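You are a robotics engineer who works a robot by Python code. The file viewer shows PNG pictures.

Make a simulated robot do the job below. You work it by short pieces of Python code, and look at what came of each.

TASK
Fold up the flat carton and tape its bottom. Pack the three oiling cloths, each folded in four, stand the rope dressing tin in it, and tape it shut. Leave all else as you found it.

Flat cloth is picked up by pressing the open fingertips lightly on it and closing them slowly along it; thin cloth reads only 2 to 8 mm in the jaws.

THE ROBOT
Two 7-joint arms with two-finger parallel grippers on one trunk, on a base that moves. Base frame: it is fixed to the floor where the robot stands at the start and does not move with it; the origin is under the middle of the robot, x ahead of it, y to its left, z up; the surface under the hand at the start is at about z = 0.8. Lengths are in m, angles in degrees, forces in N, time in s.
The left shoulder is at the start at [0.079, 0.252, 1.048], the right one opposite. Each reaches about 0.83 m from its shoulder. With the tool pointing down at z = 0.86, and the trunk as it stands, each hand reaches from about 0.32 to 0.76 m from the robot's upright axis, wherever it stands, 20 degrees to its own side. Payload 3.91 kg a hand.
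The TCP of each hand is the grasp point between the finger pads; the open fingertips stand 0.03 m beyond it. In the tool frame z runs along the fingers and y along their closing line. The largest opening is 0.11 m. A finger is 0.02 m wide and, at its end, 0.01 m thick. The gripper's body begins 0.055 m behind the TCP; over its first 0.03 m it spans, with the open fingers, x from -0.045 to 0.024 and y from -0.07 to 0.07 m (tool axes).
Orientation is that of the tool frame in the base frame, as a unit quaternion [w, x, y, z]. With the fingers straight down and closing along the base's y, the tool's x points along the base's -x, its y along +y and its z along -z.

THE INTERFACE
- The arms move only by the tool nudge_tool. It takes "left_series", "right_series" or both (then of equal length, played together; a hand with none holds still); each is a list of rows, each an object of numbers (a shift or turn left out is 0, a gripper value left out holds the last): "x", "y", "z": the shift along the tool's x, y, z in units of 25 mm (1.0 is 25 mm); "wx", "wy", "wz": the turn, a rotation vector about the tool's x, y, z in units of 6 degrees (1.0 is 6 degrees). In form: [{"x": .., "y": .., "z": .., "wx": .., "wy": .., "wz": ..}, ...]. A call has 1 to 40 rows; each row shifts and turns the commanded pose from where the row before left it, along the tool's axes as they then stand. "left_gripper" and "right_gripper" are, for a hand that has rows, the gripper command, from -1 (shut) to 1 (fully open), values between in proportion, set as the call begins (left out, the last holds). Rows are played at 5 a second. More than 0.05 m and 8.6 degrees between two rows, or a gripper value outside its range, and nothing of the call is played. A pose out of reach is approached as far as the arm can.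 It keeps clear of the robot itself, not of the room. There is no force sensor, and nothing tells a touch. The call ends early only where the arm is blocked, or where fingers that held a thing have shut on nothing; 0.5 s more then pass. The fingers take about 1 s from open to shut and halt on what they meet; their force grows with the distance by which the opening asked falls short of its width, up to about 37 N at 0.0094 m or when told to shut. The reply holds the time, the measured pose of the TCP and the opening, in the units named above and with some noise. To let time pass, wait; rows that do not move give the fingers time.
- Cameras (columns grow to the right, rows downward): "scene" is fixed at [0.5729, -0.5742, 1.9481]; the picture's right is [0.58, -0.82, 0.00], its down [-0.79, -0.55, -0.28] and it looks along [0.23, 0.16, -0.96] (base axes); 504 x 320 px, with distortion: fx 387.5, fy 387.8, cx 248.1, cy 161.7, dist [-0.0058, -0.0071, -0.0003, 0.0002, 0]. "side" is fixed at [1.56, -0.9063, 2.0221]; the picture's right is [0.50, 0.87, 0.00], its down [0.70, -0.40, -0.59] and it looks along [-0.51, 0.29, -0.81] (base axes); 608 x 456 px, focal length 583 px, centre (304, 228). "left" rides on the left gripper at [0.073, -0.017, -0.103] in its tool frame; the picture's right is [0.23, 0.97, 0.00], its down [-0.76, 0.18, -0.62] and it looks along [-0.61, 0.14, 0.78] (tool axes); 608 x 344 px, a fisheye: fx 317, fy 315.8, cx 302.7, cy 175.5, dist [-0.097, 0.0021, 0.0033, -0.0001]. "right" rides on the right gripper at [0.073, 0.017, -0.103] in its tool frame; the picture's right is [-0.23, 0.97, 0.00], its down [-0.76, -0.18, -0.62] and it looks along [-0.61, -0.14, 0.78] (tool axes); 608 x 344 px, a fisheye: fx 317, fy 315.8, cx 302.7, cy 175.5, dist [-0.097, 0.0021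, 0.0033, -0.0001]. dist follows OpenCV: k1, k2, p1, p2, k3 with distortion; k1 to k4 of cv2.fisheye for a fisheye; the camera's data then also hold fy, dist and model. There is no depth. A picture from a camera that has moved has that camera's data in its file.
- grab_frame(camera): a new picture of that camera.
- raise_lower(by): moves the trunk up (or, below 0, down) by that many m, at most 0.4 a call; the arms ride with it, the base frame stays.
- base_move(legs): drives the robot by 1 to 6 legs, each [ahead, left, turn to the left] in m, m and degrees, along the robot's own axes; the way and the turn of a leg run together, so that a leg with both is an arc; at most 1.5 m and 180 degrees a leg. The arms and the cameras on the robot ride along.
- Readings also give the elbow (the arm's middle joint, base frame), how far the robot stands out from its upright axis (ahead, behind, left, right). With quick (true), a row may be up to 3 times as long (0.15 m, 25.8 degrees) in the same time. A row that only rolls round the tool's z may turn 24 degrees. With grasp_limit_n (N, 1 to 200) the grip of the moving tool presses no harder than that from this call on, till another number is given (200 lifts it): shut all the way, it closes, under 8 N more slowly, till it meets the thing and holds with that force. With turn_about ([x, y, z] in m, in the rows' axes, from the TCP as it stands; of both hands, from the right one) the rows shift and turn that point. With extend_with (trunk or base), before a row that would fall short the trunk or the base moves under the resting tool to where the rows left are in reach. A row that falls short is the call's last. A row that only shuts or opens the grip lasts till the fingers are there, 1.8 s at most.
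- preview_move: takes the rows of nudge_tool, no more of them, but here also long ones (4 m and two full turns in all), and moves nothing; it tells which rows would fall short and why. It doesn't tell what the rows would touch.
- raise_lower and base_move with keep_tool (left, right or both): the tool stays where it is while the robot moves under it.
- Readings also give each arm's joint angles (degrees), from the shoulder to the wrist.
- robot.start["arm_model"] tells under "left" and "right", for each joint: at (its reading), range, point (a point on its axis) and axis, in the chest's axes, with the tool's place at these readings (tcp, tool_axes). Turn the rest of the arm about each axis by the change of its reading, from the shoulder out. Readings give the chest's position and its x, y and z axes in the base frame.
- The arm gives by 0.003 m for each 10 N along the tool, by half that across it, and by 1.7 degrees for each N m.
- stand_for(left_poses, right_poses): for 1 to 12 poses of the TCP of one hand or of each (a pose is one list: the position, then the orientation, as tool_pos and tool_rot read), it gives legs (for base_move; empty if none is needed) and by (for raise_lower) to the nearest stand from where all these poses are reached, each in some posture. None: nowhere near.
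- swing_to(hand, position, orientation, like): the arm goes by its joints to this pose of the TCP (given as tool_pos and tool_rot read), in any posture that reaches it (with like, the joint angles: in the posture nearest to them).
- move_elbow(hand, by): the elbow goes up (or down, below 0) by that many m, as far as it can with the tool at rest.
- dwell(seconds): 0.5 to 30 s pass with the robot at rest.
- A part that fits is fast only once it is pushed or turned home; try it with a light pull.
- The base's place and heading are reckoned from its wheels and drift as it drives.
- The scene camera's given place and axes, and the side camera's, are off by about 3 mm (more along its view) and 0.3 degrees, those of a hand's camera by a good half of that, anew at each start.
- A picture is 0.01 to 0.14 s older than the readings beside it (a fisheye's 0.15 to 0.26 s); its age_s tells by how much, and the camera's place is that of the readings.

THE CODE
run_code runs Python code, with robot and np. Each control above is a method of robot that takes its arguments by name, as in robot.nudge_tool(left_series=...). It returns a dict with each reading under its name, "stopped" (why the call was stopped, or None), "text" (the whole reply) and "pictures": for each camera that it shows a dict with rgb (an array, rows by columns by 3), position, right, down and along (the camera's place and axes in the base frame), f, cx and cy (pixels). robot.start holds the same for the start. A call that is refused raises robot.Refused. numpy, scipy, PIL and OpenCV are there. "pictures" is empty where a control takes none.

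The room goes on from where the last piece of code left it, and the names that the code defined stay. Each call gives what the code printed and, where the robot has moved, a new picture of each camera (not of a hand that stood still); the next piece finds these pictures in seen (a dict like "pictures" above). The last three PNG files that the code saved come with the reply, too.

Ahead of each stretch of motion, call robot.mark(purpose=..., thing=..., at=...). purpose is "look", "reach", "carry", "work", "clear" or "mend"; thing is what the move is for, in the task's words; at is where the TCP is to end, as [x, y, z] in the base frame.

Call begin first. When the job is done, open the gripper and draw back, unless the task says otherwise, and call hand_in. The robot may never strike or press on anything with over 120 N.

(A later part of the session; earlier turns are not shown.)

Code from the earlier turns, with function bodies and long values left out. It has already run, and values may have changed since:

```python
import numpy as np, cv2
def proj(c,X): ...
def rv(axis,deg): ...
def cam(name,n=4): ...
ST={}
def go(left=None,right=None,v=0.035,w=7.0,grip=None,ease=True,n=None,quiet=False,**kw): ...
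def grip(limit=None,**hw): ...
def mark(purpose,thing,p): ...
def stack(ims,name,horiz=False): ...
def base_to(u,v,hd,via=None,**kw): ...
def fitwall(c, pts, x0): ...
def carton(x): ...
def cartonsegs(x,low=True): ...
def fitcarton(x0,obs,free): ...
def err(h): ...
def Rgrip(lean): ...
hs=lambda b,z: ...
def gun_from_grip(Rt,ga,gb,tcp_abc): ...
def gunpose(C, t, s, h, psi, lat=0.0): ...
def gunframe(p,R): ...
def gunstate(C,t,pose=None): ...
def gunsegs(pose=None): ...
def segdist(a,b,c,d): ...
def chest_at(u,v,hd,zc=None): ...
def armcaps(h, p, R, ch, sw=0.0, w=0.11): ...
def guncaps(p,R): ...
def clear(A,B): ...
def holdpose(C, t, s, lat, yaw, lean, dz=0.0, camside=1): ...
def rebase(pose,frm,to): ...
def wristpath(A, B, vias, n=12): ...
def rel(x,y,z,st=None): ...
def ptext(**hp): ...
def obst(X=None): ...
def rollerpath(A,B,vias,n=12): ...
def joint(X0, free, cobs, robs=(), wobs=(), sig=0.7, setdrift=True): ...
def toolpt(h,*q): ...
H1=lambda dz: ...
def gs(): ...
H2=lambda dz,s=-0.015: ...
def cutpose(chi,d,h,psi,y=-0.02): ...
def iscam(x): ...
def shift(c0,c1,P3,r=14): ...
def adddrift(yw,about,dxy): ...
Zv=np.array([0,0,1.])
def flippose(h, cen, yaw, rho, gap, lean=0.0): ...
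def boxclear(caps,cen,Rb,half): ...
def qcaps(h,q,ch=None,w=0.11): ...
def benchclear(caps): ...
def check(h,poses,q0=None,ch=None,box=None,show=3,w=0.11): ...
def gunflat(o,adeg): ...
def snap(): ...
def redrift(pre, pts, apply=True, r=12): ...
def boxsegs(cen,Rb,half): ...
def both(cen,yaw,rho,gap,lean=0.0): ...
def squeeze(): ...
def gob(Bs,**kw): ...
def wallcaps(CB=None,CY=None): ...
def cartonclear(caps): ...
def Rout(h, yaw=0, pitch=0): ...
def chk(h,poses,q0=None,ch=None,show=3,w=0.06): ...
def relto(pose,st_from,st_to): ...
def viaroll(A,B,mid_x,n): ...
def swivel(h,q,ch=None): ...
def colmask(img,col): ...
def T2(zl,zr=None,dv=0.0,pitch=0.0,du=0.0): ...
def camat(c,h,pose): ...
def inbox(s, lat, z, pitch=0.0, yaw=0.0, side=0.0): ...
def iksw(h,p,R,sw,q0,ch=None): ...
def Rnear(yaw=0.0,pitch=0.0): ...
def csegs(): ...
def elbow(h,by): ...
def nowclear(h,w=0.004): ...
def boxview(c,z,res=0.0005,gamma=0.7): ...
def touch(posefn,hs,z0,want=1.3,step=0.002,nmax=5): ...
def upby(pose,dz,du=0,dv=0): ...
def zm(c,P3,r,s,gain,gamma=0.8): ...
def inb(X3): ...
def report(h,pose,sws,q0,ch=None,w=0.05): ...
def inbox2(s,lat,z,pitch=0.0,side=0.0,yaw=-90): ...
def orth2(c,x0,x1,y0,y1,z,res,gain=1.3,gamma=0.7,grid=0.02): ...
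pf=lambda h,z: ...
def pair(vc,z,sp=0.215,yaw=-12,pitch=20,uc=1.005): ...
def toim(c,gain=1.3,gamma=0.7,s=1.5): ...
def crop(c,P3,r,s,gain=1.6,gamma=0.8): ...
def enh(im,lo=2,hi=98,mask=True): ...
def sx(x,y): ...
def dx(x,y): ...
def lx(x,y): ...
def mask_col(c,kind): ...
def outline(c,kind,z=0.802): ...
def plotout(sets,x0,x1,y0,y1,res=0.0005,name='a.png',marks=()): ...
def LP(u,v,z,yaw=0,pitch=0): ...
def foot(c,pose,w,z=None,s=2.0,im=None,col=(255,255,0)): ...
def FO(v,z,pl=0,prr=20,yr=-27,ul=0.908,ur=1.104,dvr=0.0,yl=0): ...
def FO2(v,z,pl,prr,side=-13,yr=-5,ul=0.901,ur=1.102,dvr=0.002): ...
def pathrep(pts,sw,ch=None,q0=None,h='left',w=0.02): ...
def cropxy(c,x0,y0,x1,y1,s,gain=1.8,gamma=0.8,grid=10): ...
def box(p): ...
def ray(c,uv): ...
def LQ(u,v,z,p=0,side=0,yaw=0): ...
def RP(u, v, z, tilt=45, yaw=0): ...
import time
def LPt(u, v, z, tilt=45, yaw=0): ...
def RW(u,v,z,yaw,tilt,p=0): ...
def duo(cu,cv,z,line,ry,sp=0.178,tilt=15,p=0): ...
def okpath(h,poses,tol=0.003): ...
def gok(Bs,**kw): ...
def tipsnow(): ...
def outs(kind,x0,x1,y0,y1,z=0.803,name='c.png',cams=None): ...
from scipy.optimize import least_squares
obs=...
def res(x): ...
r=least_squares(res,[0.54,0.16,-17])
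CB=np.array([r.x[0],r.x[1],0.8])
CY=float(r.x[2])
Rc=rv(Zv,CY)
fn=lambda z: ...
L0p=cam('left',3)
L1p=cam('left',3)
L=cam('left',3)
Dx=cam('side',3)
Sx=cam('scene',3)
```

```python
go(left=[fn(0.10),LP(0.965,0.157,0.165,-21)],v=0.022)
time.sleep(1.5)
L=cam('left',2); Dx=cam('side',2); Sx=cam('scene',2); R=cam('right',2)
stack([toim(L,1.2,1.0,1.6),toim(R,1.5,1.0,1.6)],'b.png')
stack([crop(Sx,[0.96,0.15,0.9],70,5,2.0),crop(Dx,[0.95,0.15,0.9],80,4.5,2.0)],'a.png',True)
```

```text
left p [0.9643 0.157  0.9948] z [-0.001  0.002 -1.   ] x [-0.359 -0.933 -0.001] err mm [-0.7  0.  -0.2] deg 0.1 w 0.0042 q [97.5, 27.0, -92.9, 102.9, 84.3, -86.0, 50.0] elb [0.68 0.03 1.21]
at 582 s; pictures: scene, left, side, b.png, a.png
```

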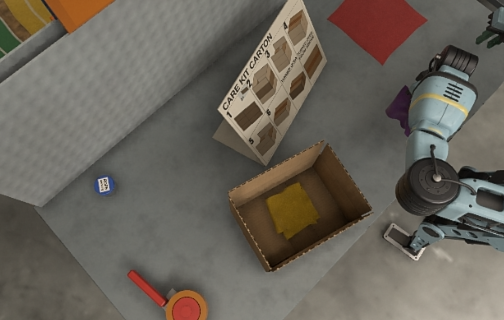

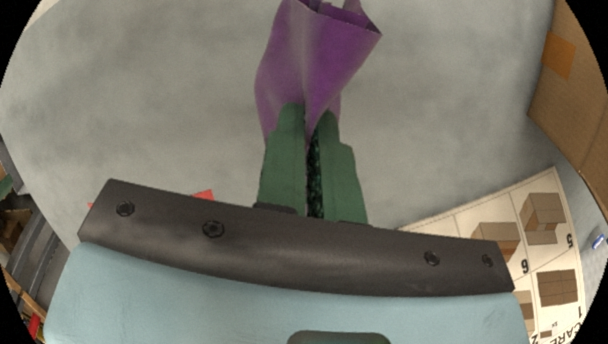

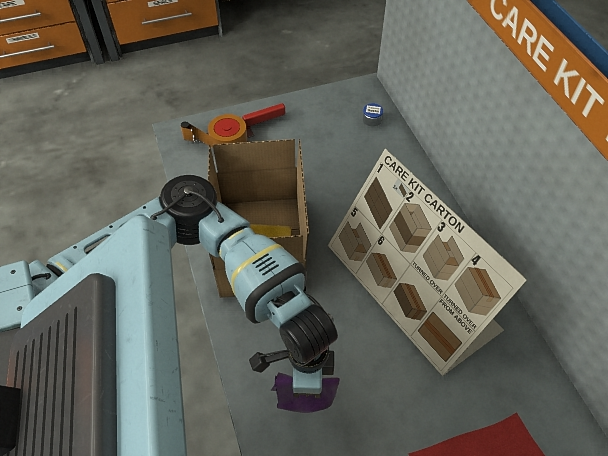

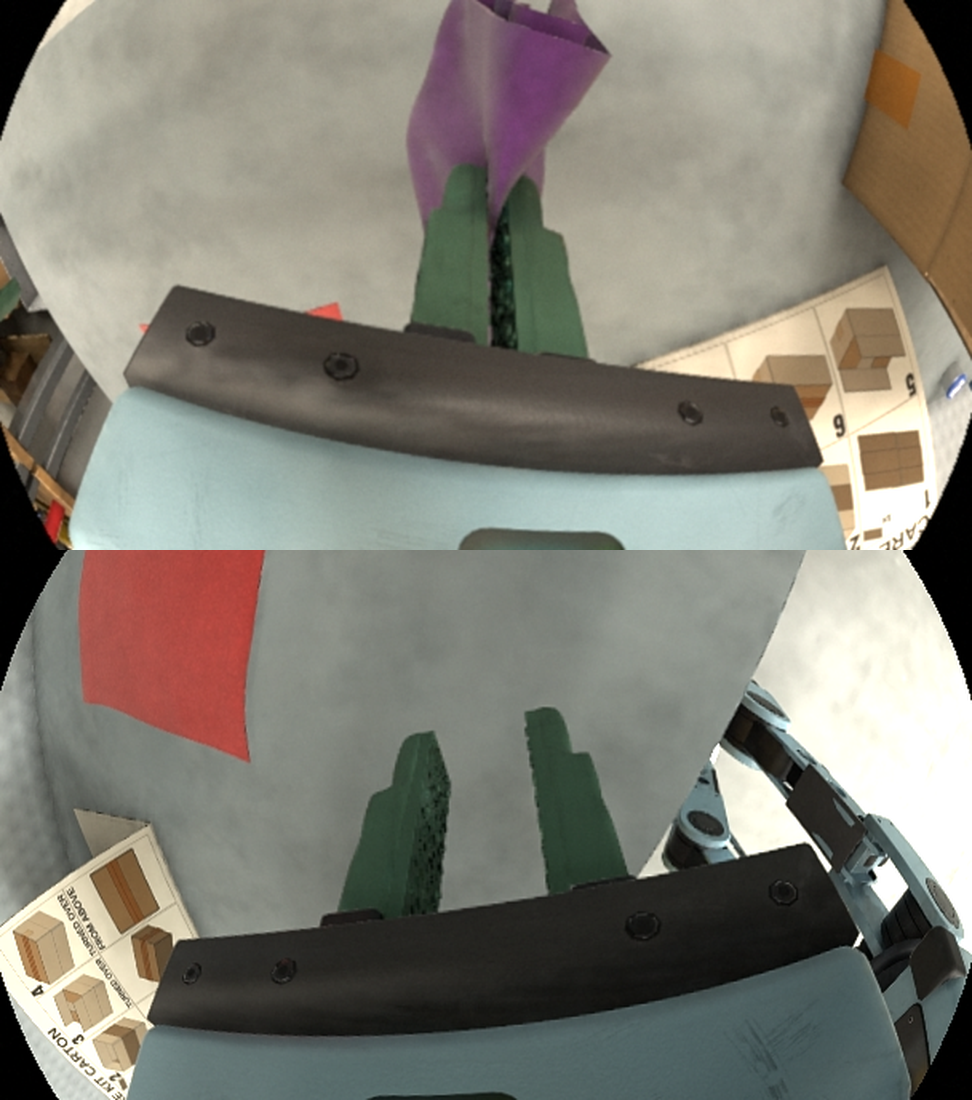

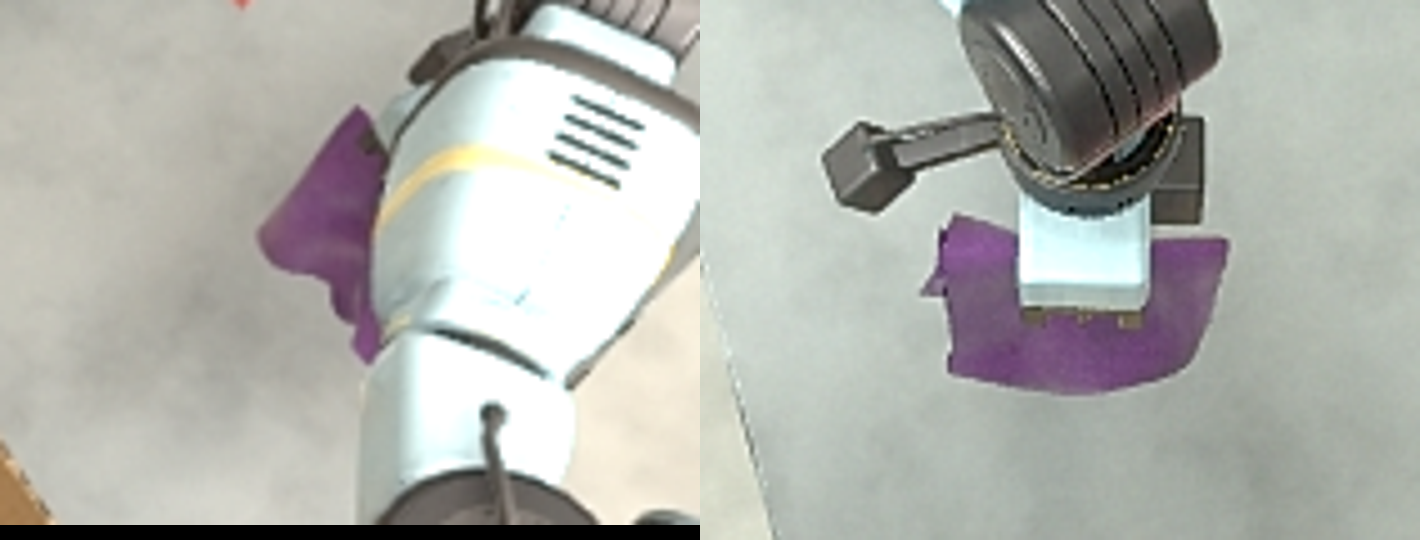

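```python
pts=[(0.24,0.012,0.36,-3,0,-12),(0.05,0.015,0.36,3,0,-15),(-0.06,0.015,0.28,12,0,-10),(-0.085,0.015,0.145,18,0,-4),(-0.05,0.015,0.12,12,0,-3),(-0.015,0.015,0.105,4,0,-2),(0.02,0.015,0.085,-5,0,-2),(0.048,0.015,0.062,-12,0,-2),(0.06,0.015,0.048,-16,0,-2)]
pathrep(pts,28)
path=[LP(0.89,0.14,0.28,-18)]+[inbox(*p) for p in pts[:3]]
check('left',path,show=1)
if okpath('left',path):
    ok=go(left=path,v=0.03)
    print(swivel('left',np.array(ST['left_joint angles'])))
```

```text
(0.24, 0.012, 0.36, -3, 0, -12) [ 165   51 -144  115  119  -66   23] e0.013 sw27 [(0.329, 'N'), (0.29, 'N'), (0.294, 'R'), (0.2, 'R'), (0.245, 'N')]
(0.05, 0.015, 0.36, 3, 0, -15) [ 159   63 -144   92  110  -74   -2] e0.246 sw16 [(0.299, 'N'), (0.265, 'N'), (0.281, 'N'), (0.197, 'R'), (0.215, 'N')]
(-0.06, 0.015, 0.28, 12, 0, -10) [ 143   60 -144   75  104  -66  -12] e0.061 sw24 [(0.243, 'N'), (0.202, 'N'), (0.207, 'N'), (0.128, 'F'), (0.14, 'N')]
(-0.085, 0.015, 0.145, 18, 0, -4) [ 116   58 -130   68   89  -59   -7] e0.000 sw28 [(0.139, 'N'), (0.087, 'N'), (0.093, 'F'), (0.013, 'L'), (0.021, 'N')]
(-0.05, 0.015, 0.12, 12, 0, -3) [ 113   58 -128   70   94  -60   -7] e0.000 sw27 [(0.126, 'N'), (0.072, 'N'), (0.077, 'F'), (0.022, 'L'), (0.013, 'N')]
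(-0.015, 0.015, 0.105, 4, 0, -2) [ 111   57 -127   69  102  -61  -11] e0.000 sw27 [(0.117, 'N'), (0.063, 'N'), (0.067, 'F'), (0.035, 'F'), (0.013, 'N')]
(0.02, 0.015, 0.085, -5, 0, -2) [ 107   57 -125   68  111  -62  -16] e0.000 sw27 [(0.102, 'N'), (0.046, 'N'), (0.054, 'F'), (0.035, 'F'), (0.013, 'N')]
(0.048, 0.015, 0.062, -12, 0, -2) [ 102   56 -121   66  118  -62  -20] e0.000 sw27 [(0.08, 'N'), (0.022, 'N'), (0.041, 'F'), (0.023, 'R'), (0.013, 'N')]
(0.06, 0.015, 0.048, -16, 0, -2) [  98   55 -119   63  122  -63  -24] e0.000 sw27 [(0.065, 'N'), (0.007, 'N'), (0.035, 'F'), (0.02, 'R'), (0.013, 'N')]
l 0 [114.  40. -93. 110.  99. -91.  47.] card 0.344 bench 0.280  
l 1 [123.  63. -90. 115. 102. -91.  33.] card 0.359 bench 0.357  
l 2 [123.  71. -93.  92.  94. -91.   2.] card 0.295 bench 0.357  
l 3 [113.  68. -96.  75.  83. -83. -11.] card 0.248 bench 0.267  
left p [0.4785 0.2052 1.1067] z [-0.154  0.214 -0.965] x [-0.243 -0.955 -0.173] err mm [-1.4 -0.6 -2.2] deg 0.5 w 0.0038 q [103.2, 67.7, -82.0, 75.0, 78.6, -86.3, -11.6] elb [ 0.53 -0.14  1.25]
-6.870774818047285
at 587 s; pictures: scene, left, side
```

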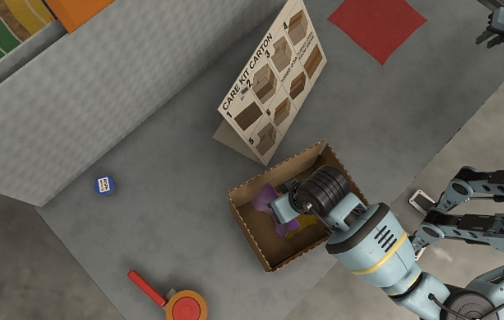

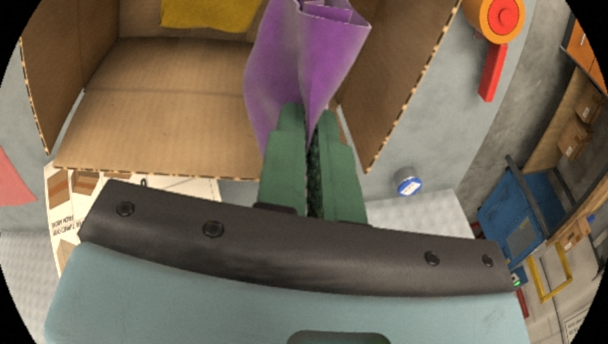

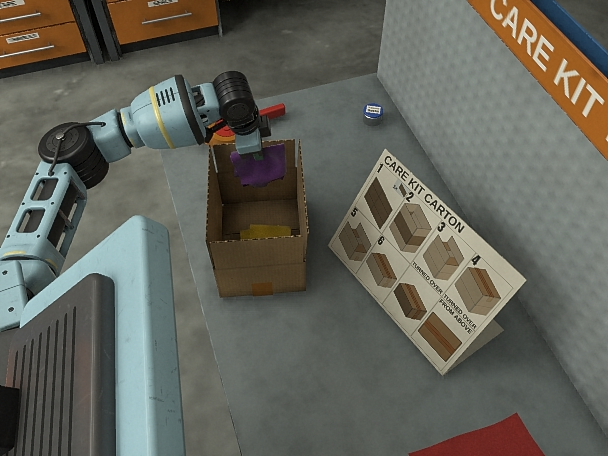

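```python
Dx=cam('side',4); Sx=cam('scene',4); L=cam('left',3)
stack([cropxy(Dx,215,120,305,200,8,1.8),cropxy(Sx,235,165,315,250,8,1.8)],'a.png',True)
tp=tipsnow()[0]; print(inb(tp))
for dz in (0.08,0.1,0.12): print(dz,proj(Dx,tp-np.array([0,0,dz])))
pathrep([(-0.075,0.015,0.21,15,0,-7),(-0.085,0.015,0.15,18,0,-4)],-7)
for sw in (-7,20,30,35): 
    q,e,s_=iksw('left',*inbox(-0.085,0.015,0.15,18,0,-4),sw,np.array(ST['left_joint angles'])); print(sw,np.round(q),qcaps('left',q)[0][1])
```

```text
[-0.061  0.014  0.278]
0.08 [[261.2986 175.3904]]
0.1 [[261.7995 181.0128]]
0.12 [[262.2888 186.505 ]]
(-0.075, 0.015, 0.21, 15, 0, -7) [ 89  65 -73  73  70 -83 -12] e0.000 sw-7 [(0.141, 'N'), (0.108, 'N'), (0.145, 'N'), (0.068, 'L'), (0.074, 'N')]
(-0.085, 0.015, 0.15, 18, 0, -4) [ 80  62 -68  68  63 -79 -12] e0.000 sw-7 [(0.097, 'N'), (0.057, 'N'), (0.097, 'F'), (0.016, 'L'), (0.025, 'N')]
-7 [ 80.  62. -68.  68.  63. -79. -12.] [ 0.5425 -0.1194  1.1784]
20 [ 110.   61. -118.   68.   83.  -64.   -7.] [ 0.5432 -0.1062  1.2494]
30 [ 118.   58. -133.   68.   91.  -58.   -7.] [ 0.5505 -0.0967  1.2736]
35 [ 122.   56. -140.   68.   96.  -56.   -7.] [ 0.5555 -0.0912  1.2849]
at 588 s; pictures: a.png
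```

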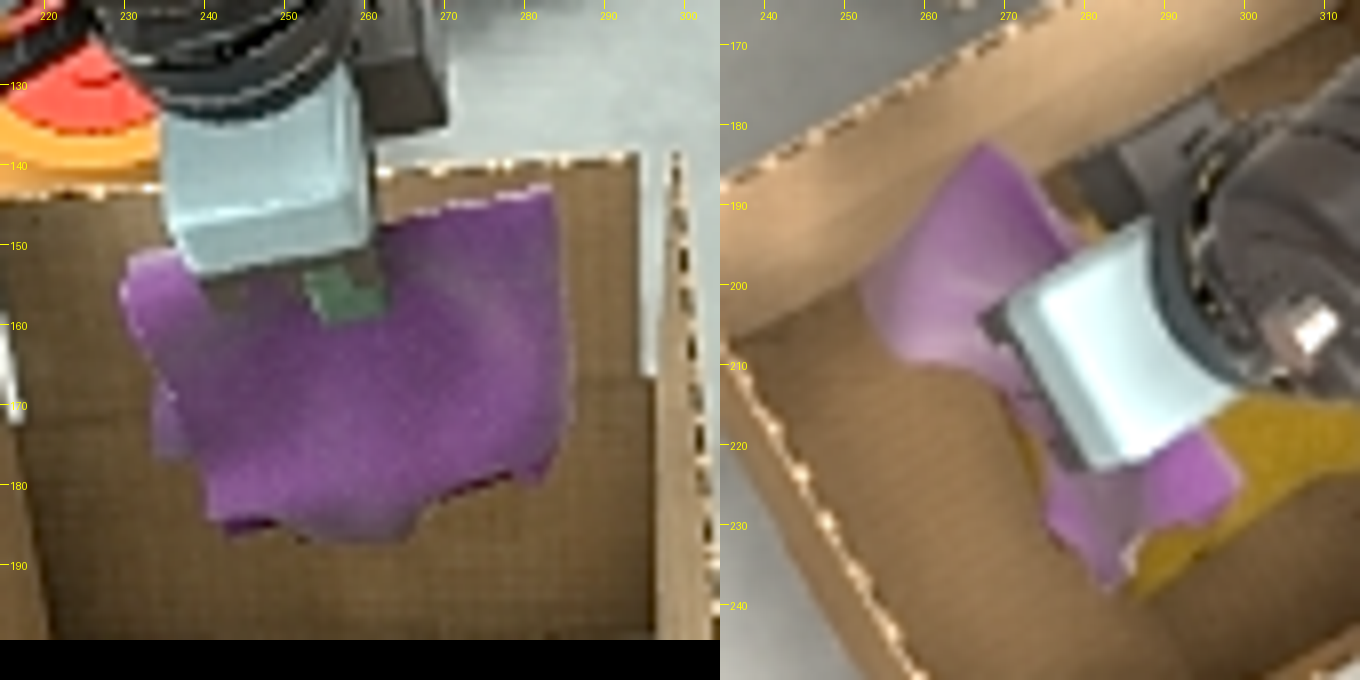

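```python
ok=go(left=[inbox(-0.075,0.015,0.21,15,0,-7),inbox(-0.085,0.015,0.15,18,0,-4)],v=0.025)
elbow('left',0.105)
sw=swivel('left',np.array(ST['left_joint angles'])); print(sw)
pts=[(-0.065,0.015,0.128,14,0,-3),(-0.04,0.015,0.116,9,0,-3),(-0.01,0.015,0.103,3,0,-2),(0.02,0.015,0.085,-5,0,-2),(0.046,0.015,0.064,-12,0,-2)]
pathrep(pts+[(0.058,0.015,0.05,-16,0,-2)],sw)
```

```text
left p [0.4584 0.2135 0.976 ] z [-0.277  0.142 -0.95 ] x [-0.253 -0.965 -0.07 ] err mm [-1.  -0.9 -2.5] deg 0.3 w 0.0038 q [92.8, 63.0, -89.6, 68.5, 72.0, -72.8, -9.6] elb [ 0.54 -0.12  1.21]
NOTE None ['left hand out of reach, approached as far as the arm can: row 1']
elbow [ 0.559 -0.087  1.291] sw 39 [123.3, 54.0, -145.2, 67.9, 99.4, -53.1, -7.8]
38.89159346948796
(-0.065, 0.015, 0.128, 14, 0, -3) [ 121   53 -143   68  102  -54   -9] e0.000 sw38 [(0.141, 'N'), (0.086, 'N'), (0.082, 'F'), (0.013, 'L'), (0.016, 'N')]
(-0.04, 0.015, 0.116, 9, 0, -3) [ 120   54 -143   69  107  -54  -11] e0.000 sw38 [(0.136, 'N'), (0.08, 'N'), (0.076, 'F'), (0.025, 'L'), (0.012, 'N')]
(-0.01, 0.015, 0.103, 3, 0, -2) [ 118   53 -142   69  113  -55  -14] e0.000 sw38 [(0.128, 'N'), (0.071, 'N'), (0.066, 'F'), (0.035, 'F'), (0.013, 'N')]
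(0.02, 0.015, 0.085, -5, 0, -2) [ 114   53 -140   68  122  -56  -19] e0.000 sw38 [(0.113, 'N'), (0.055, 'N'), (0.054, 'F'), (0.035, 'F'), (0.013, 'N')]
(0.046, 0.015, 0.064, -12, 0, -2) [ 109   52 -137   65  129  -58  -25] e0.000 sw38 [(0.092, 'N'), (0.033, 'N'), (0.041, 'F'), (0.025, 'R'), (0.013, 'N')]
(0.058, 0.015, 0.05, -16, 0, -2) [ 105   51 -134   62  133  -59  -28] e0.000 sw38 [(0.076, 'N'), (0.017, 'N'), (0.035, 'F'), (0.022, 'R'), (0.013, 'N')]
at 592 s; pictures: scene, left, side
```

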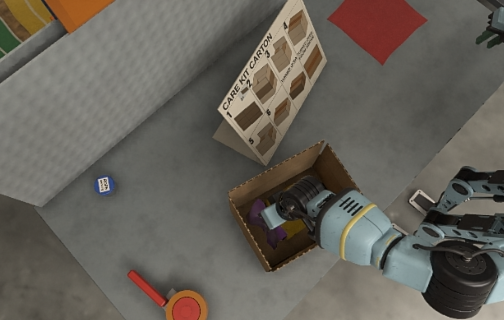

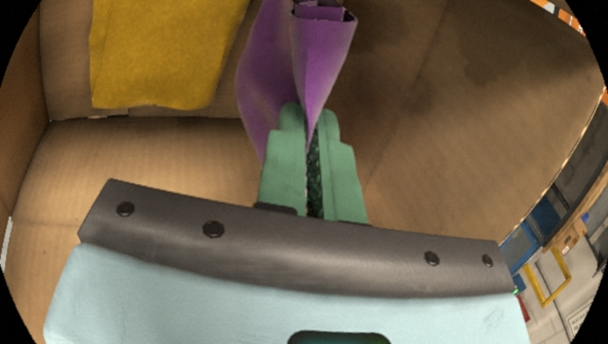

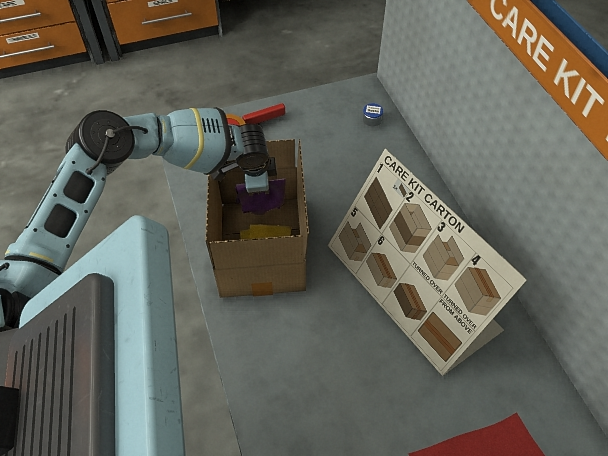

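```python
mark('carry','purple oiling cloth',inbox(0.058,0.015,0.05,-16,0,-2)[0])
ok=go(left=[inbox(*p) for p in pts[:4]],v=0.014)
print(ok,swivel('left',np.array(ST['left_joint angles'])))
Dx=cam('side',4); Sx=cam('scene',4); L=cam('left',3)
stack([cropxy(Dx,215,170,305,250,8,1.8),cropxy(Sx,235,165,325,250,8,1.8)],'a.png',True)
toim(L,1.2,1.0,1.6).save('b.png')
```

```text
left p [0.5492 0.1916 0.9132] z [ 0.095  0.012 -0.995] x [-0.249 -0.968 -0.035] err mm [-0.5 -0.1 -1.7] deg 0.3 w 0.0038 q [103.1, 58.0, -117.7, 67.7, 107.4, -64.3, -15.0] elb [ 0.55 -0.09  1.23]
True 23.683301564364726
at 595 s; pictures: scene, left, side, a.png, b.png
```

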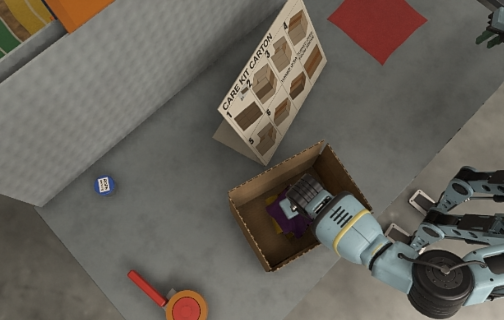

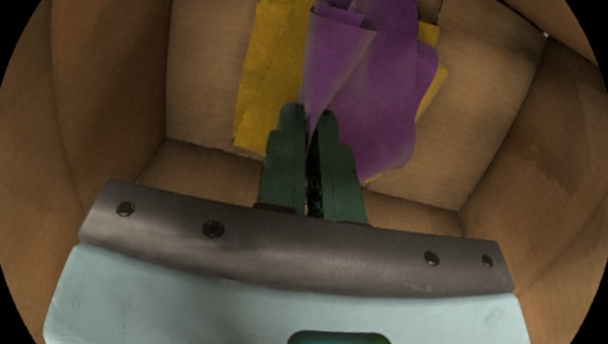

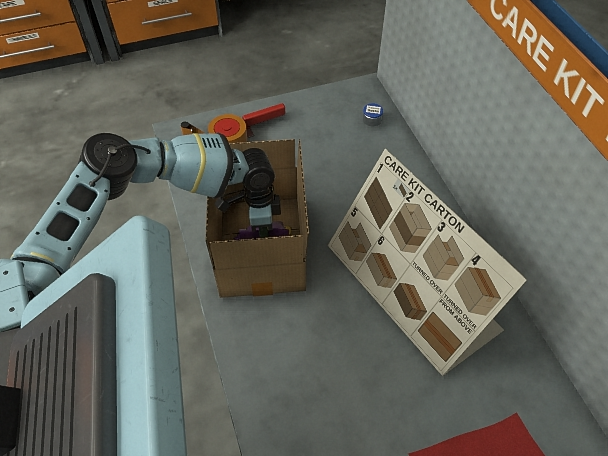

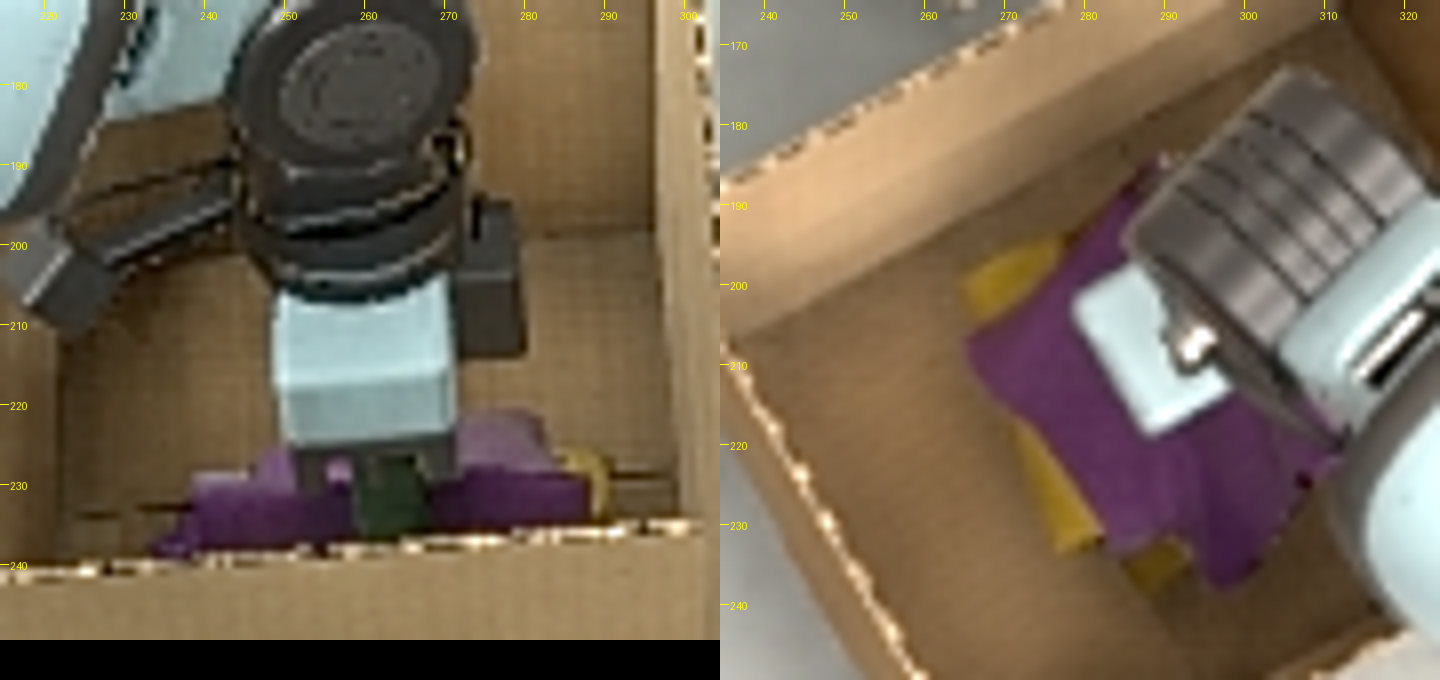

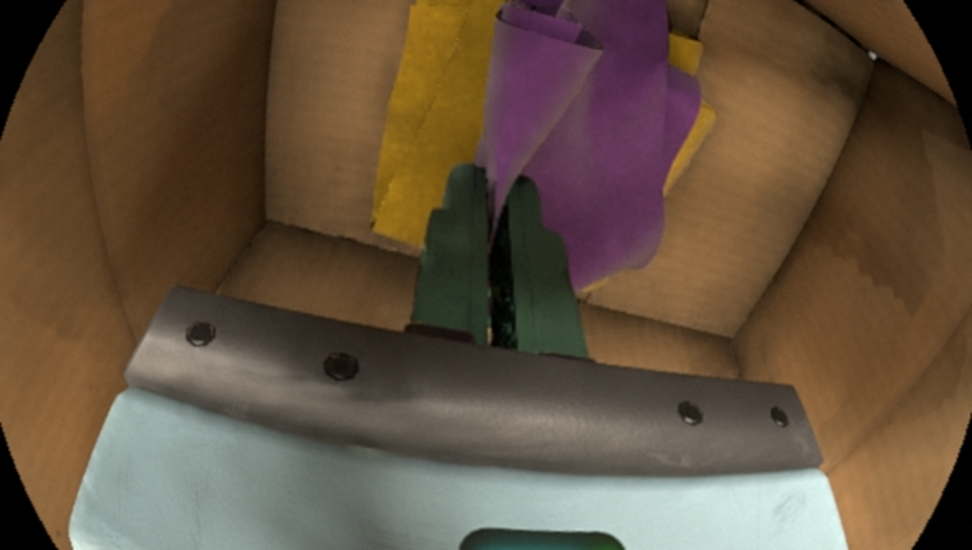

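```python
p2=[(0.044,0.015,0.07,-10,0,-2),(0.06,0.015,0.06,-13,0,-2)]
pathrep(p2,20); nowclear('left')
```

```text
(0.044, 0.015, 0.07, -10, 0, -2) [  97   58 -110   68  108  -66  -16] e0.000 sw20 [(0.08, 'N'), (0.024, 'N'), (0.045, 'F'), (0.023, 'R'), (0.013, 'N')]
(0.06, 0.015, 0.06, -13, 0, -2) [  95   58 -109   68  111  -66  -17] e0.000 sw19 [(0.072, 'N'), (0.014, 'N'), (0.039, 'F'), (0.013, 'R'), (0.013, 'N')]
sw 24 clear [0.095, 0.04, 0.053, 0.035, 0.013]
at 595 s; pictures: none, as the robot has not moved
```

```python
p2=[(0.042,0.015,0.073,-9,0,-2),(0.058,0.015,0.064,-12,0,-2)]
ok=go(left=[inbox(*p) for p in p2],v=0.014)
nowclear('left')
L0p=cam('left',3)
mark('clear','purple oiling cloth',inbox(0.05,0.015,0.28,-5,0,-8)[0])
grip(200,left=0.028)
L1p=cam('left',3)
ok=go(left=[inbox(0.062,0.015,0.10,-12,0,-2),inbox(0.05,0.015,0.20,-6,0,-5)],v=0.03)
L=cam('left',3)
stack([toim(L0p,1.3,0.9,1.3),toim(L1p,1.3,0.9,1.3),toim(L,1.3,0.9,1.3)],'b.png')
```

```text
left p [0.5827 0.1825 0.8919] z [ 0.215 -0.017 -0.977] x [-0.252 -0.967 -0.039] err mm [-0.2 -0.5 -1.4] deg 0.3 w 0.0038 q [98.7, 57.8, -114.8, 68.5, 112.8, -63.8, -17.0] elb [ 0.55 -0.09  1.21]
sw 23 clear [0.079, 0.02, 0.042, 0.014, 0.012]
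left p [0.5828 0.1825 0.8919] z [ 0.215 -0.017 -0.977] x [-0.252 -0.967 -0.039] err mm [-0.1 -0.5 -1.4] deg 0.3 w 0.0277 q [98.7, 57.8, -114.8, 68.5, 112.8, -63.8, -17.0] elb [ 0.55 -0.09  1.21]
left p [0.5769 0.1824 1.0282] z [ 0.125  0.055 -0.991] x [-0.248 -0.965 -0.085] err mm [-1.  -0.3 -1.5] deg 0.3 w 0.0277 q [118.5, 65.3, -116.1, 82.4, 104.8, -74.9, -6.5] elb [ 0.53 -0.13  1.27]
at 599 s; pictures: scene, left, side, b.png
```

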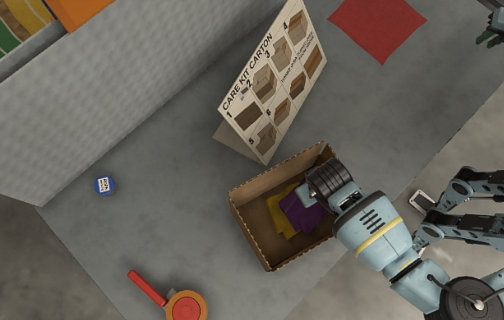

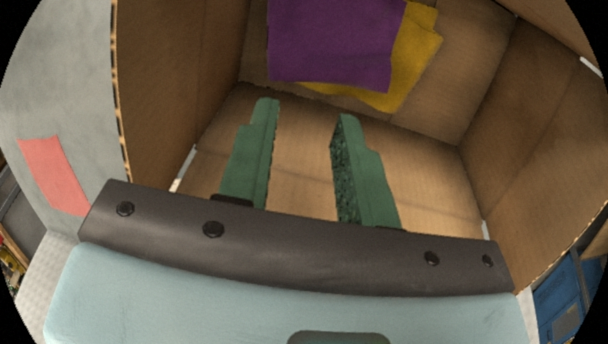

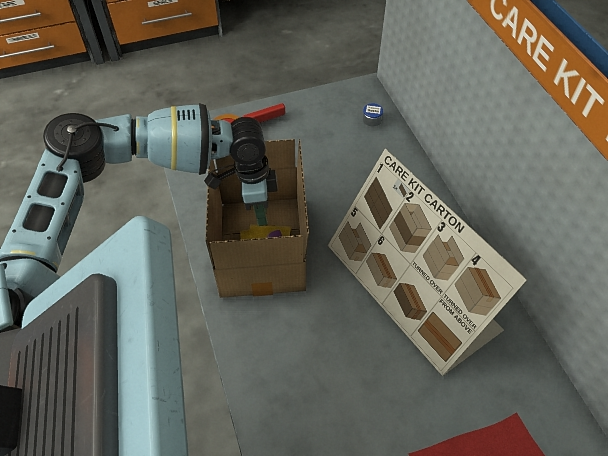

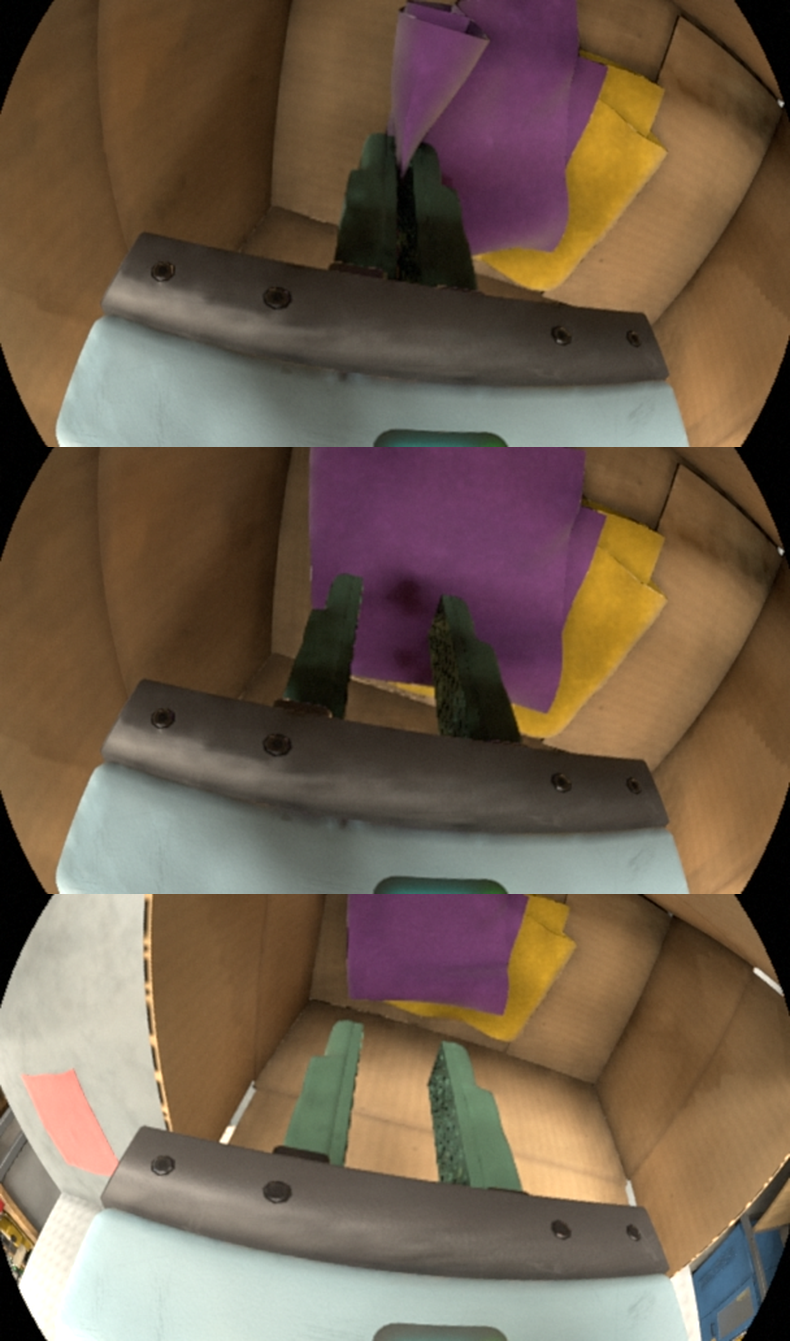

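```python
PL=np.array([1.133,0.448,0.8]); PR=np.array([1.337,0.453,0.8])
print(T2(0.003)); print(ST['stands out'],ST['trunk travel left (down, up)'])
qL=np.array([95,25,-100,80,90,-75,-20.]); qR=np.array([90,25,-95,80,85,-80,-20.])
pts_r=[(0.095,0.015,0.16,-20,0,-3),(0.06,0.015,0.13,-12,0,-3),(0.0,0.015,0.10,0,0,-2),(-0.04,0.015,0.068,10,0,-2)]
for st in [(1.15,-0.15,90),(1.15,-0.15,97),(1.13,-0.14,90)]:
    ch=chest_at(*st); print(st)
    check('left',[T2(0.06)['left'],T2(0.003)['left'],T2(0.125)['left']],qL,ch,show=1)
    check('right',[T2(0.06)['right'],T2(0.003)['right'],T2(0.125)['right']],qR,ch,show=1)
    pathrep(pts_r,25,ch,np.array(ST['left_joint angles']))
```

```text
{'left': (array([1.133, 0.448, 0.833]), array([[-0.9997, -0.0245,  0.    ],
       [-0.0245,  0.9997,  0.    ],
       [ 0.    ,  0.    , -1.    ]])), 'right': (array([1.337, 0.453, 0.833]), array([[ 0.9997,  0.0245,  0.    ],
       [ 0.0245, -0.9997,  0.    ],
       [ 0.    ,  0.    , -1.    ]]))}
[0.53, 0.28, 0.61, 0.56] [-0.492, 0.023]
(1.15, -0.15, 90)
l 0 [ 89. -11. -97.  21.  89. -76. -55.] card 0.128 bench 0.060  
l 1 [ 83. -11. -93.  21.  82. -71. -55.] card 0.110 bench 0.005  FAIL 0.014
l 2 [ 94.  -5. -91.  36.  85. -83. -47.] card 0.147 bench 0.125  
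r 0 [ 89.  18. -93.  51.  84. -76. -58.] card 0.314 bench 0.060  
r 1 [ 83.  13. -92.  40.  83. -71. -63.] card 0.305 bench 0.003  
r 2 [ 94.  21. -91.  57.  85. -82. -55.] card 0.326 bench 0.125  
(0.095, 0.015, 0.16, -20, 0, -3) [ 14 101 -25  97 121 -68 -22] e0.000 sw25 [(0.157, 'N'), (0.104, 'N'), (0.101, 'F'), (0.02, 'R'), (0.042, 'N')]
(0.06, 0.015, 0.13, -12, 0, -3) [  9  99 -22  94 112 -64 -20] e0.000 sw24 [(0.141, 'N'), (0.086, 'N'), (0.085, 'F'), (0.014, 'R'), (0.021, 'N')]
(0.0, 0.015, 0.1, 0, 0, -2) [-12  96  -3  89  98 -61 -16] e0.000 sw25 [(0.118, 'N'), (0.063, 'N'), (0.064, 'F'), (0.035, 'F'), (0.013, 'N')]
(-0.04, 0.015, 0.068, 10, 0, -2) [-50  95  33  86  84 -56 -10] e0.000 sw24 [(0.09, 'N'), (0.033, 'N'), (0.044, 'F'), (0.027, 'L'), (0.013, 'N')]
(1.15, -0.15, 97)
l 0 [ 87. -16. -89.  20.  79. -77. -57.] card 0.102 bench 0.059  FAIL 0.061
l 1 [ 81. -15. -89.  20.  75. -72. -56.] card 0.086 bench 0.004  FAIL 0.063
l 2 [ 94. -21. -89.   4.  84. -82. -65.] card 0.081 bench 0.122  FAIL 0.014
r 0 [ 89.  31. -94.  64.  84. -75. -50.] card 0.314 bench 0.060  
r 1 [ 83.  28. -93.  56.  82. -70. -54.] card 0.305 bench 0.003  
r 2 [ 94.  34. -91.  70.  85. -82. -48.] card 0.326 bench 0.125  
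(0.095, 0.015, 0.16, -20, 0, -3) [ 138   77 -144   91  118  -73  -20] e0.134 sw19 [(0.146, 'N'), (0.096, 'N'), (0.101, 'F'), (0.02, 'R'), (0.042, 'N')]
(0.06, 0.015, 0.13, -12, 0, -3) [ 133   76 -144   89  112  -66  -20] e0.046 sw23 [(0.135, 'N'), (0.082, 'N'), (0.084, 'F'), (0.014, 'R'), (0.021, 'N')]
(0.0, 0.015, 0.1, 0, 0, -2) [ 122   74 -136   84  100  -61  -17] e0.000 sw24 [(0.115, 'N'), (0.061, 'N'), (0.064, 'F'), (0.035, 'F'), (0.013, 'N')]
(-0.04, 0.015, 0.068, 10, 0, -2) [ 108   74 -124   80   86  -56  -12] e0.000 sw25 [(0.087, 'N'), (0.031, 'N'), (0.044, 'F'), (0.027, 'L'), (0.013, 'N')]
(1.13, -0.14, 90)
l 0 [ 89. -12. -97.  23.  88. -76. -52.] card 0.128 bench 0.060  
l 1 [ 82. -12. -92.  23.  80. -72. -52.] card 0.109 bench 0.005  FAIL 0.013
l 2 [ 94.  -6. -90.  37.  83. -83. -45.] card 0.147 bench 0.125  
r 0 [ 89.  23. -94.  56.  84. -76. -56.] card 0.314 bench 0.060  
r 1 [ 83.  18. -93.  47.  82. -71. -61.] card 0.305 bench 0.003  
r 2 [ 94.  25. -91.  62.  85. -82. -54.] card 0.326 bench 0.125  
(0.095, 0.015, 0.16, -20, 0, -3) [ 21 102 -32 102 120 -66 -18] e0.000 sw25 [(0.161, 'N'), (0.106, 'N'), (0.101, 'F'), (0.02, 'R'), (0.042, 'N')]
(0.06, 0.015, 0.13, -12, 0, -3) [ 18 100 -31 100 110 -63 -16] e0.000 sw25 [(0.144, 'N'), (0.087, 'N'), (0.085, 'F'), (0.014, 'R'), (0.021, 'N')]
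(0.0, 0.015, 0.1, 0, 0, -2) [  4  97 -19  95  95 -60 -12] e0.000 sw24 [(0.121, 'N'), (0.065, 'N'), (0.064, 'F'), (0.035, 'F'), (0.013, 'N')]
(-0.04, 0.015, 0.068, 10, 0, -2) [ 129   89 -144   92   79  -59   -6] e0.121 sw21 [(0.088, 'N'), (0.03, 'N'), (0.044, 'F'), (0.027, 'L'), (0.013, 'N')]
at 599 s; pictures: none, as the robot has not moved
```

```python
for st in [(1.15,-0.15,82),(1.17,-0.15,82),(1.15,-0.16,78),(1.19,-0.16,84)]:
    ch=chest_at(*st); print(st)
    check('left',[T2(0.06)['left'],T2(0.003)['left'],T2(0.125)['left']],qL,ch,show=1)
    check('right',[T2(0.06)['right'],T2(0.003)['right'],T2(0.125)['right']],qR,ch,show=1)
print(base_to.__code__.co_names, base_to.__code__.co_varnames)
```

```text
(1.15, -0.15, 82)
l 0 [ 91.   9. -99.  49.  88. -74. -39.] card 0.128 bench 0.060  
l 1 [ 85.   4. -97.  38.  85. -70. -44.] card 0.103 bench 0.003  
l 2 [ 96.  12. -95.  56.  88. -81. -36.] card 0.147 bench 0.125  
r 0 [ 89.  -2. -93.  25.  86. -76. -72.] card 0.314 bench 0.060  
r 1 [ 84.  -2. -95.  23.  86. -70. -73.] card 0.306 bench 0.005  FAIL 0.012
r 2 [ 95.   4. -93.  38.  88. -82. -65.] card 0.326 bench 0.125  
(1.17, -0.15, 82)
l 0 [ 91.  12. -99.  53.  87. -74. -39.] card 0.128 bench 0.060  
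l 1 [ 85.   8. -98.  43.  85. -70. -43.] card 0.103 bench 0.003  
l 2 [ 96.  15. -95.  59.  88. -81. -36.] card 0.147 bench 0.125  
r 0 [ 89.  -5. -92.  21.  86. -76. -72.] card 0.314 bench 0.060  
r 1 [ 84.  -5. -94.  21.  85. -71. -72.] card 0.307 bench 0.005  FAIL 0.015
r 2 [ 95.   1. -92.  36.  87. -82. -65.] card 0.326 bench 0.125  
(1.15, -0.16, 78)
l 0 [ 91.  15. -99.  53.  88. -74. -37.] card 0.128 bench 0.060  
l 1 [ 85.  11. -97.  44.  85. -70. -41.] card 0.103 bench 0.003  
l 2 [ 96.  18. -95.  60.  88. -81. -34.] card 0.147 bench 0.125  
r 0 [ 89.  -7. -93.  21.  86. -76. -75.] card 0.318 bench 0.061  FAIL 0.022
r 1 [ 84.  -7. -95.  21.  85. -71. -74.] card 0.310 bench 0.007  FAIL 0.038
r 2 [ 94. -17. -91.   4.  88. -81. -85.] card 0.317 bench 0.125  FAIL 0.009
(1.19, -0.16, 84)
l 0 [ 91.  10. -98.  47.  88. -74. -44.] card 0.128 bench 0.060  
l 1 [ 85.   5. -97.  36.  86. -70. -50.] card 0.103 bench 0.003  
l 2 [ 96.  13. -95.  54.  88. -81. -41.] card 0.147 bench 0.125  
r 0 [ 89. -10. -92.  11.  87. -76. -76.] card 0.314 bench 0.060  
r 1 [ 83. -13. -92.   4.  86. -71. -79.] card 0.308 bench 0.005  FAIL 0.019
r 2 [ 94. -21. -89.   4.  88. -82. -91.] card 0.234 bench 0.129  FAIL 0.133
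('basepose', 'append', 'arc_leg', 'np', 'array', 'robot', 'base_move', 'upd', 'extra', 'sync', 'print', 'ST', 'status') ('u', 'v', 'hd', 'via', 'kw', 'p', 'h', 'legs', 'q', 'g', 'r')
at 599 s; pictures: none, as the robot has not moved
```

```python
pR=[RW(1.255,0.30,0.09,8,0,3),RW(1.24,0.385,0.035,0,0,0)]
pL=[inbox(0.06,0.015,0.30,-4,-10,-8),LP(0.80,0.19,0.27,-55)]
check('right',pR+[RW(1.24,0.385,0.003,0,0,0),RW(1.13,0.185,0.003,0,0,0)],show=1); check('left',pL,show=1)
mark('reach','red oiling cloth',RW(1.24,0.385,0.003,0,0,0)[0])
if okpath('left',pL) and okpath('right',pR):
    ok=go(left=pL,right=pR,v=0.035,grip={'left':0.06,'right':0.06})
Sx=cam('scene',6); R=cam('right',3)
boxview(Sx,0.03).save('a.png'); toim(R,1.5,1.0,1.6).save('b.png')
```

```text
r 0 [ 85.  33. -84.  79.  74. -81. -47.] card 0.281 bench 0.087  
r 1 [ 85.   5. -82.  18.  78. -75. -71.] card 0.226 bench 0.035  
r 2 [ 82.   4. -83.  17.  78. -72. -72.] card 0.221 bench 0.004  FAIL 0.018
r 3 [ 76.  22. -91.  87.  66. -79. -17.] card 0.241 bench 0.003  
l 0 [ 127.   67. -110.   85.  105.  -87.  -13.] card 0.253 bench 0.296  
l 1 [ 122.   45. -107.   99.  102.  -85.   -9.] card 0.255 bench 0.270  
left p [0.7988 0.1901 1.0991] z [ 0.008  0.001 -1.   ] x [-0.817 -0.576 -0.007] err mm [-1.2  0.1 -0.9] deg 0.5 w 0.06 q [123.5, 45.0, -110.3, 99.1, 104.0, -82.4, -9.3] elb [ 0.6  -0.05  1.32]
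right p [1.2403 0.3844 0.8662] z [ 0.002  0.002 -1.   ] x [ 1.    -0.004  0.002] err mm [ 0.3 -0.6  1.2] deg 0.3 w 0.0597 q [84.6, 5.2, -82.0, 19.2, 77.9, -75.1, -70.4] elb [1.31 0.1  1.14]
at 603 s; pictures: scene, right, left, side, a.png, b.png
```

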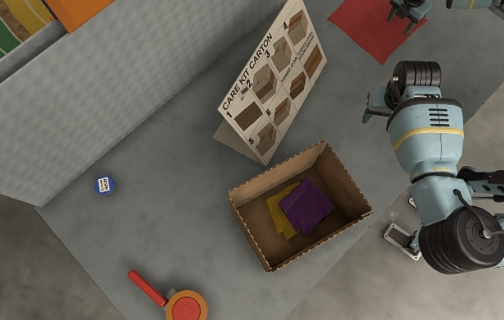

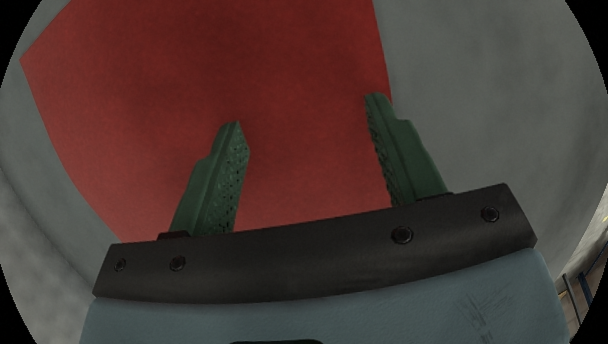

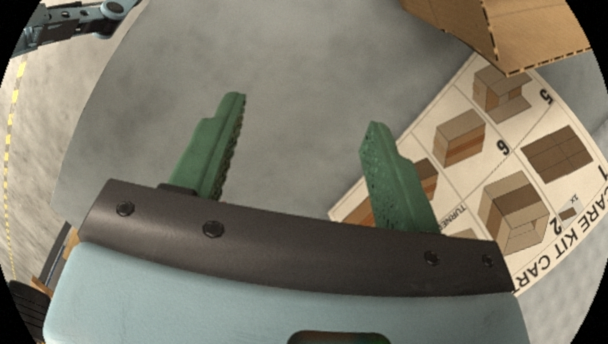

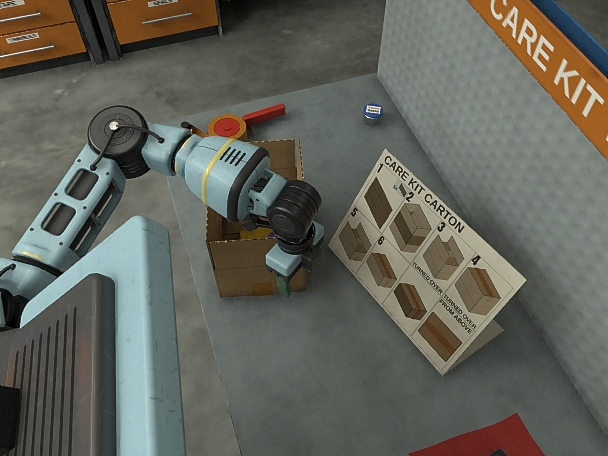

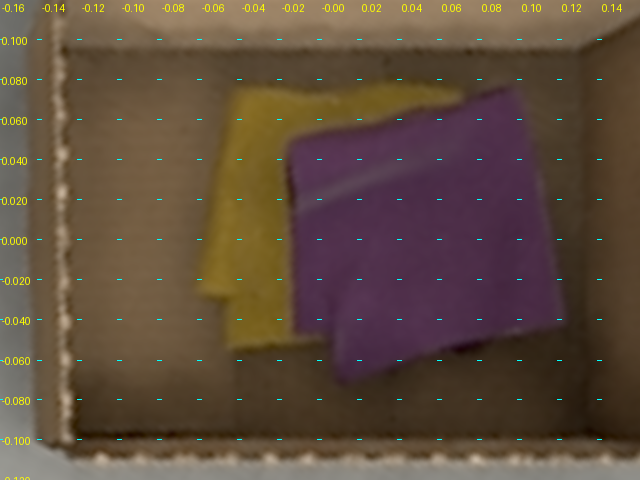

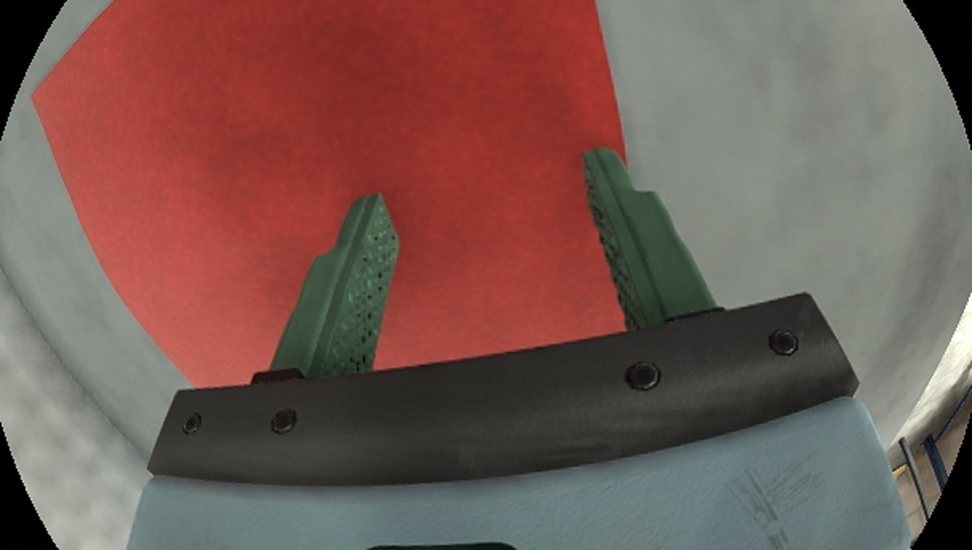

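```python
fn=lambda z: RW(1.24,0.369,z,0,0,0)
if okpath('right',[fn(0.02),fn(0.002)]):
    go(right=[fn(0.007)],v=0.015,grip={'right':0.042},quiet=True)
    go(right=[fn(0.0035)],n=1)
    print(err('right'))
```

```text
right p [1.2408 0.3693 0.8402] z [ 0.001  0.008 -1.   ] x [ 1.    -0.002  0.001] err mm [0.8 0.3 6.7] deg 0.5 w 0.0418 q [81.4, 9.3, -82.3, 28.1, 76.1, -73.2, -65.4] elb [1.33 0.09 1.12]
[0.7571 0.344  6.7   ]
at 604 s; pictures: scene, right, side
```

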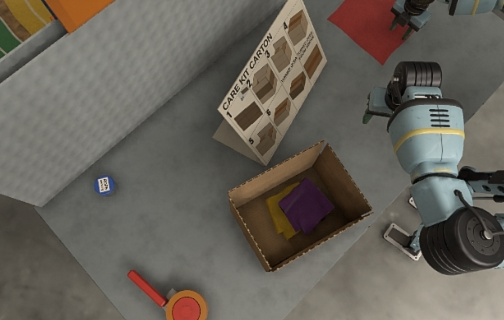

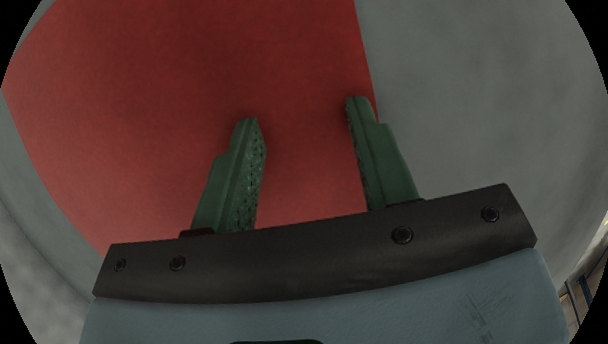

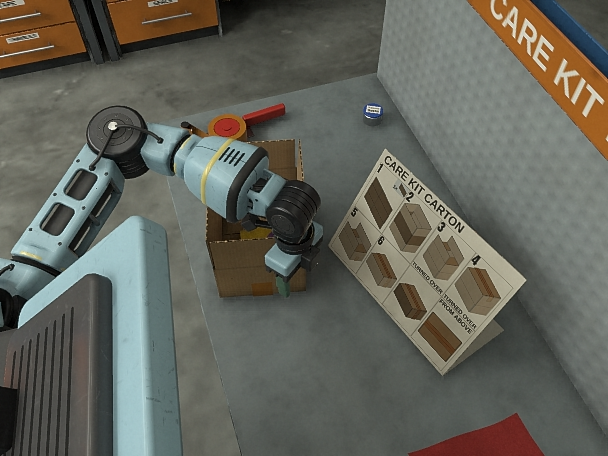

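```python
pR=[RW(1.238,0.364,0.0072,0,0,0),RW(1.19,0.27,0.0048,0,0,0),RW(1.135,0.16,0.0032,0,0,0)]
mark('work','red oiling cloth',pR[-1][0])
ok=go(right=pR,v=0.022)
Sx=cam('scene',4); Dx=cam('side',4); R=cam('right',3); L=cam('left',3)
stack([crop(Sx,[1.12,0.25,0.8],70,5,1.6),toim(R,1.5,1.0,1.2)],'a.png',True)
outs('red',0.96,1.34,0.08,0.42)
```

```text
right p [1.1344 0.1605 0.8349] z [ 0.006  0.001 -1.   ] x [ 1.    -0.     0.006] err mm [-0.6  0.5  1.7] deg 0.3 w 0.0418 q [75.2, 23.8, -90.9, 93.1, 63.9, -80.1, -13.0] elb [1.42 0.07 1.09]
at 607 s; pictures: scene, right, side, a.png, c.png
```

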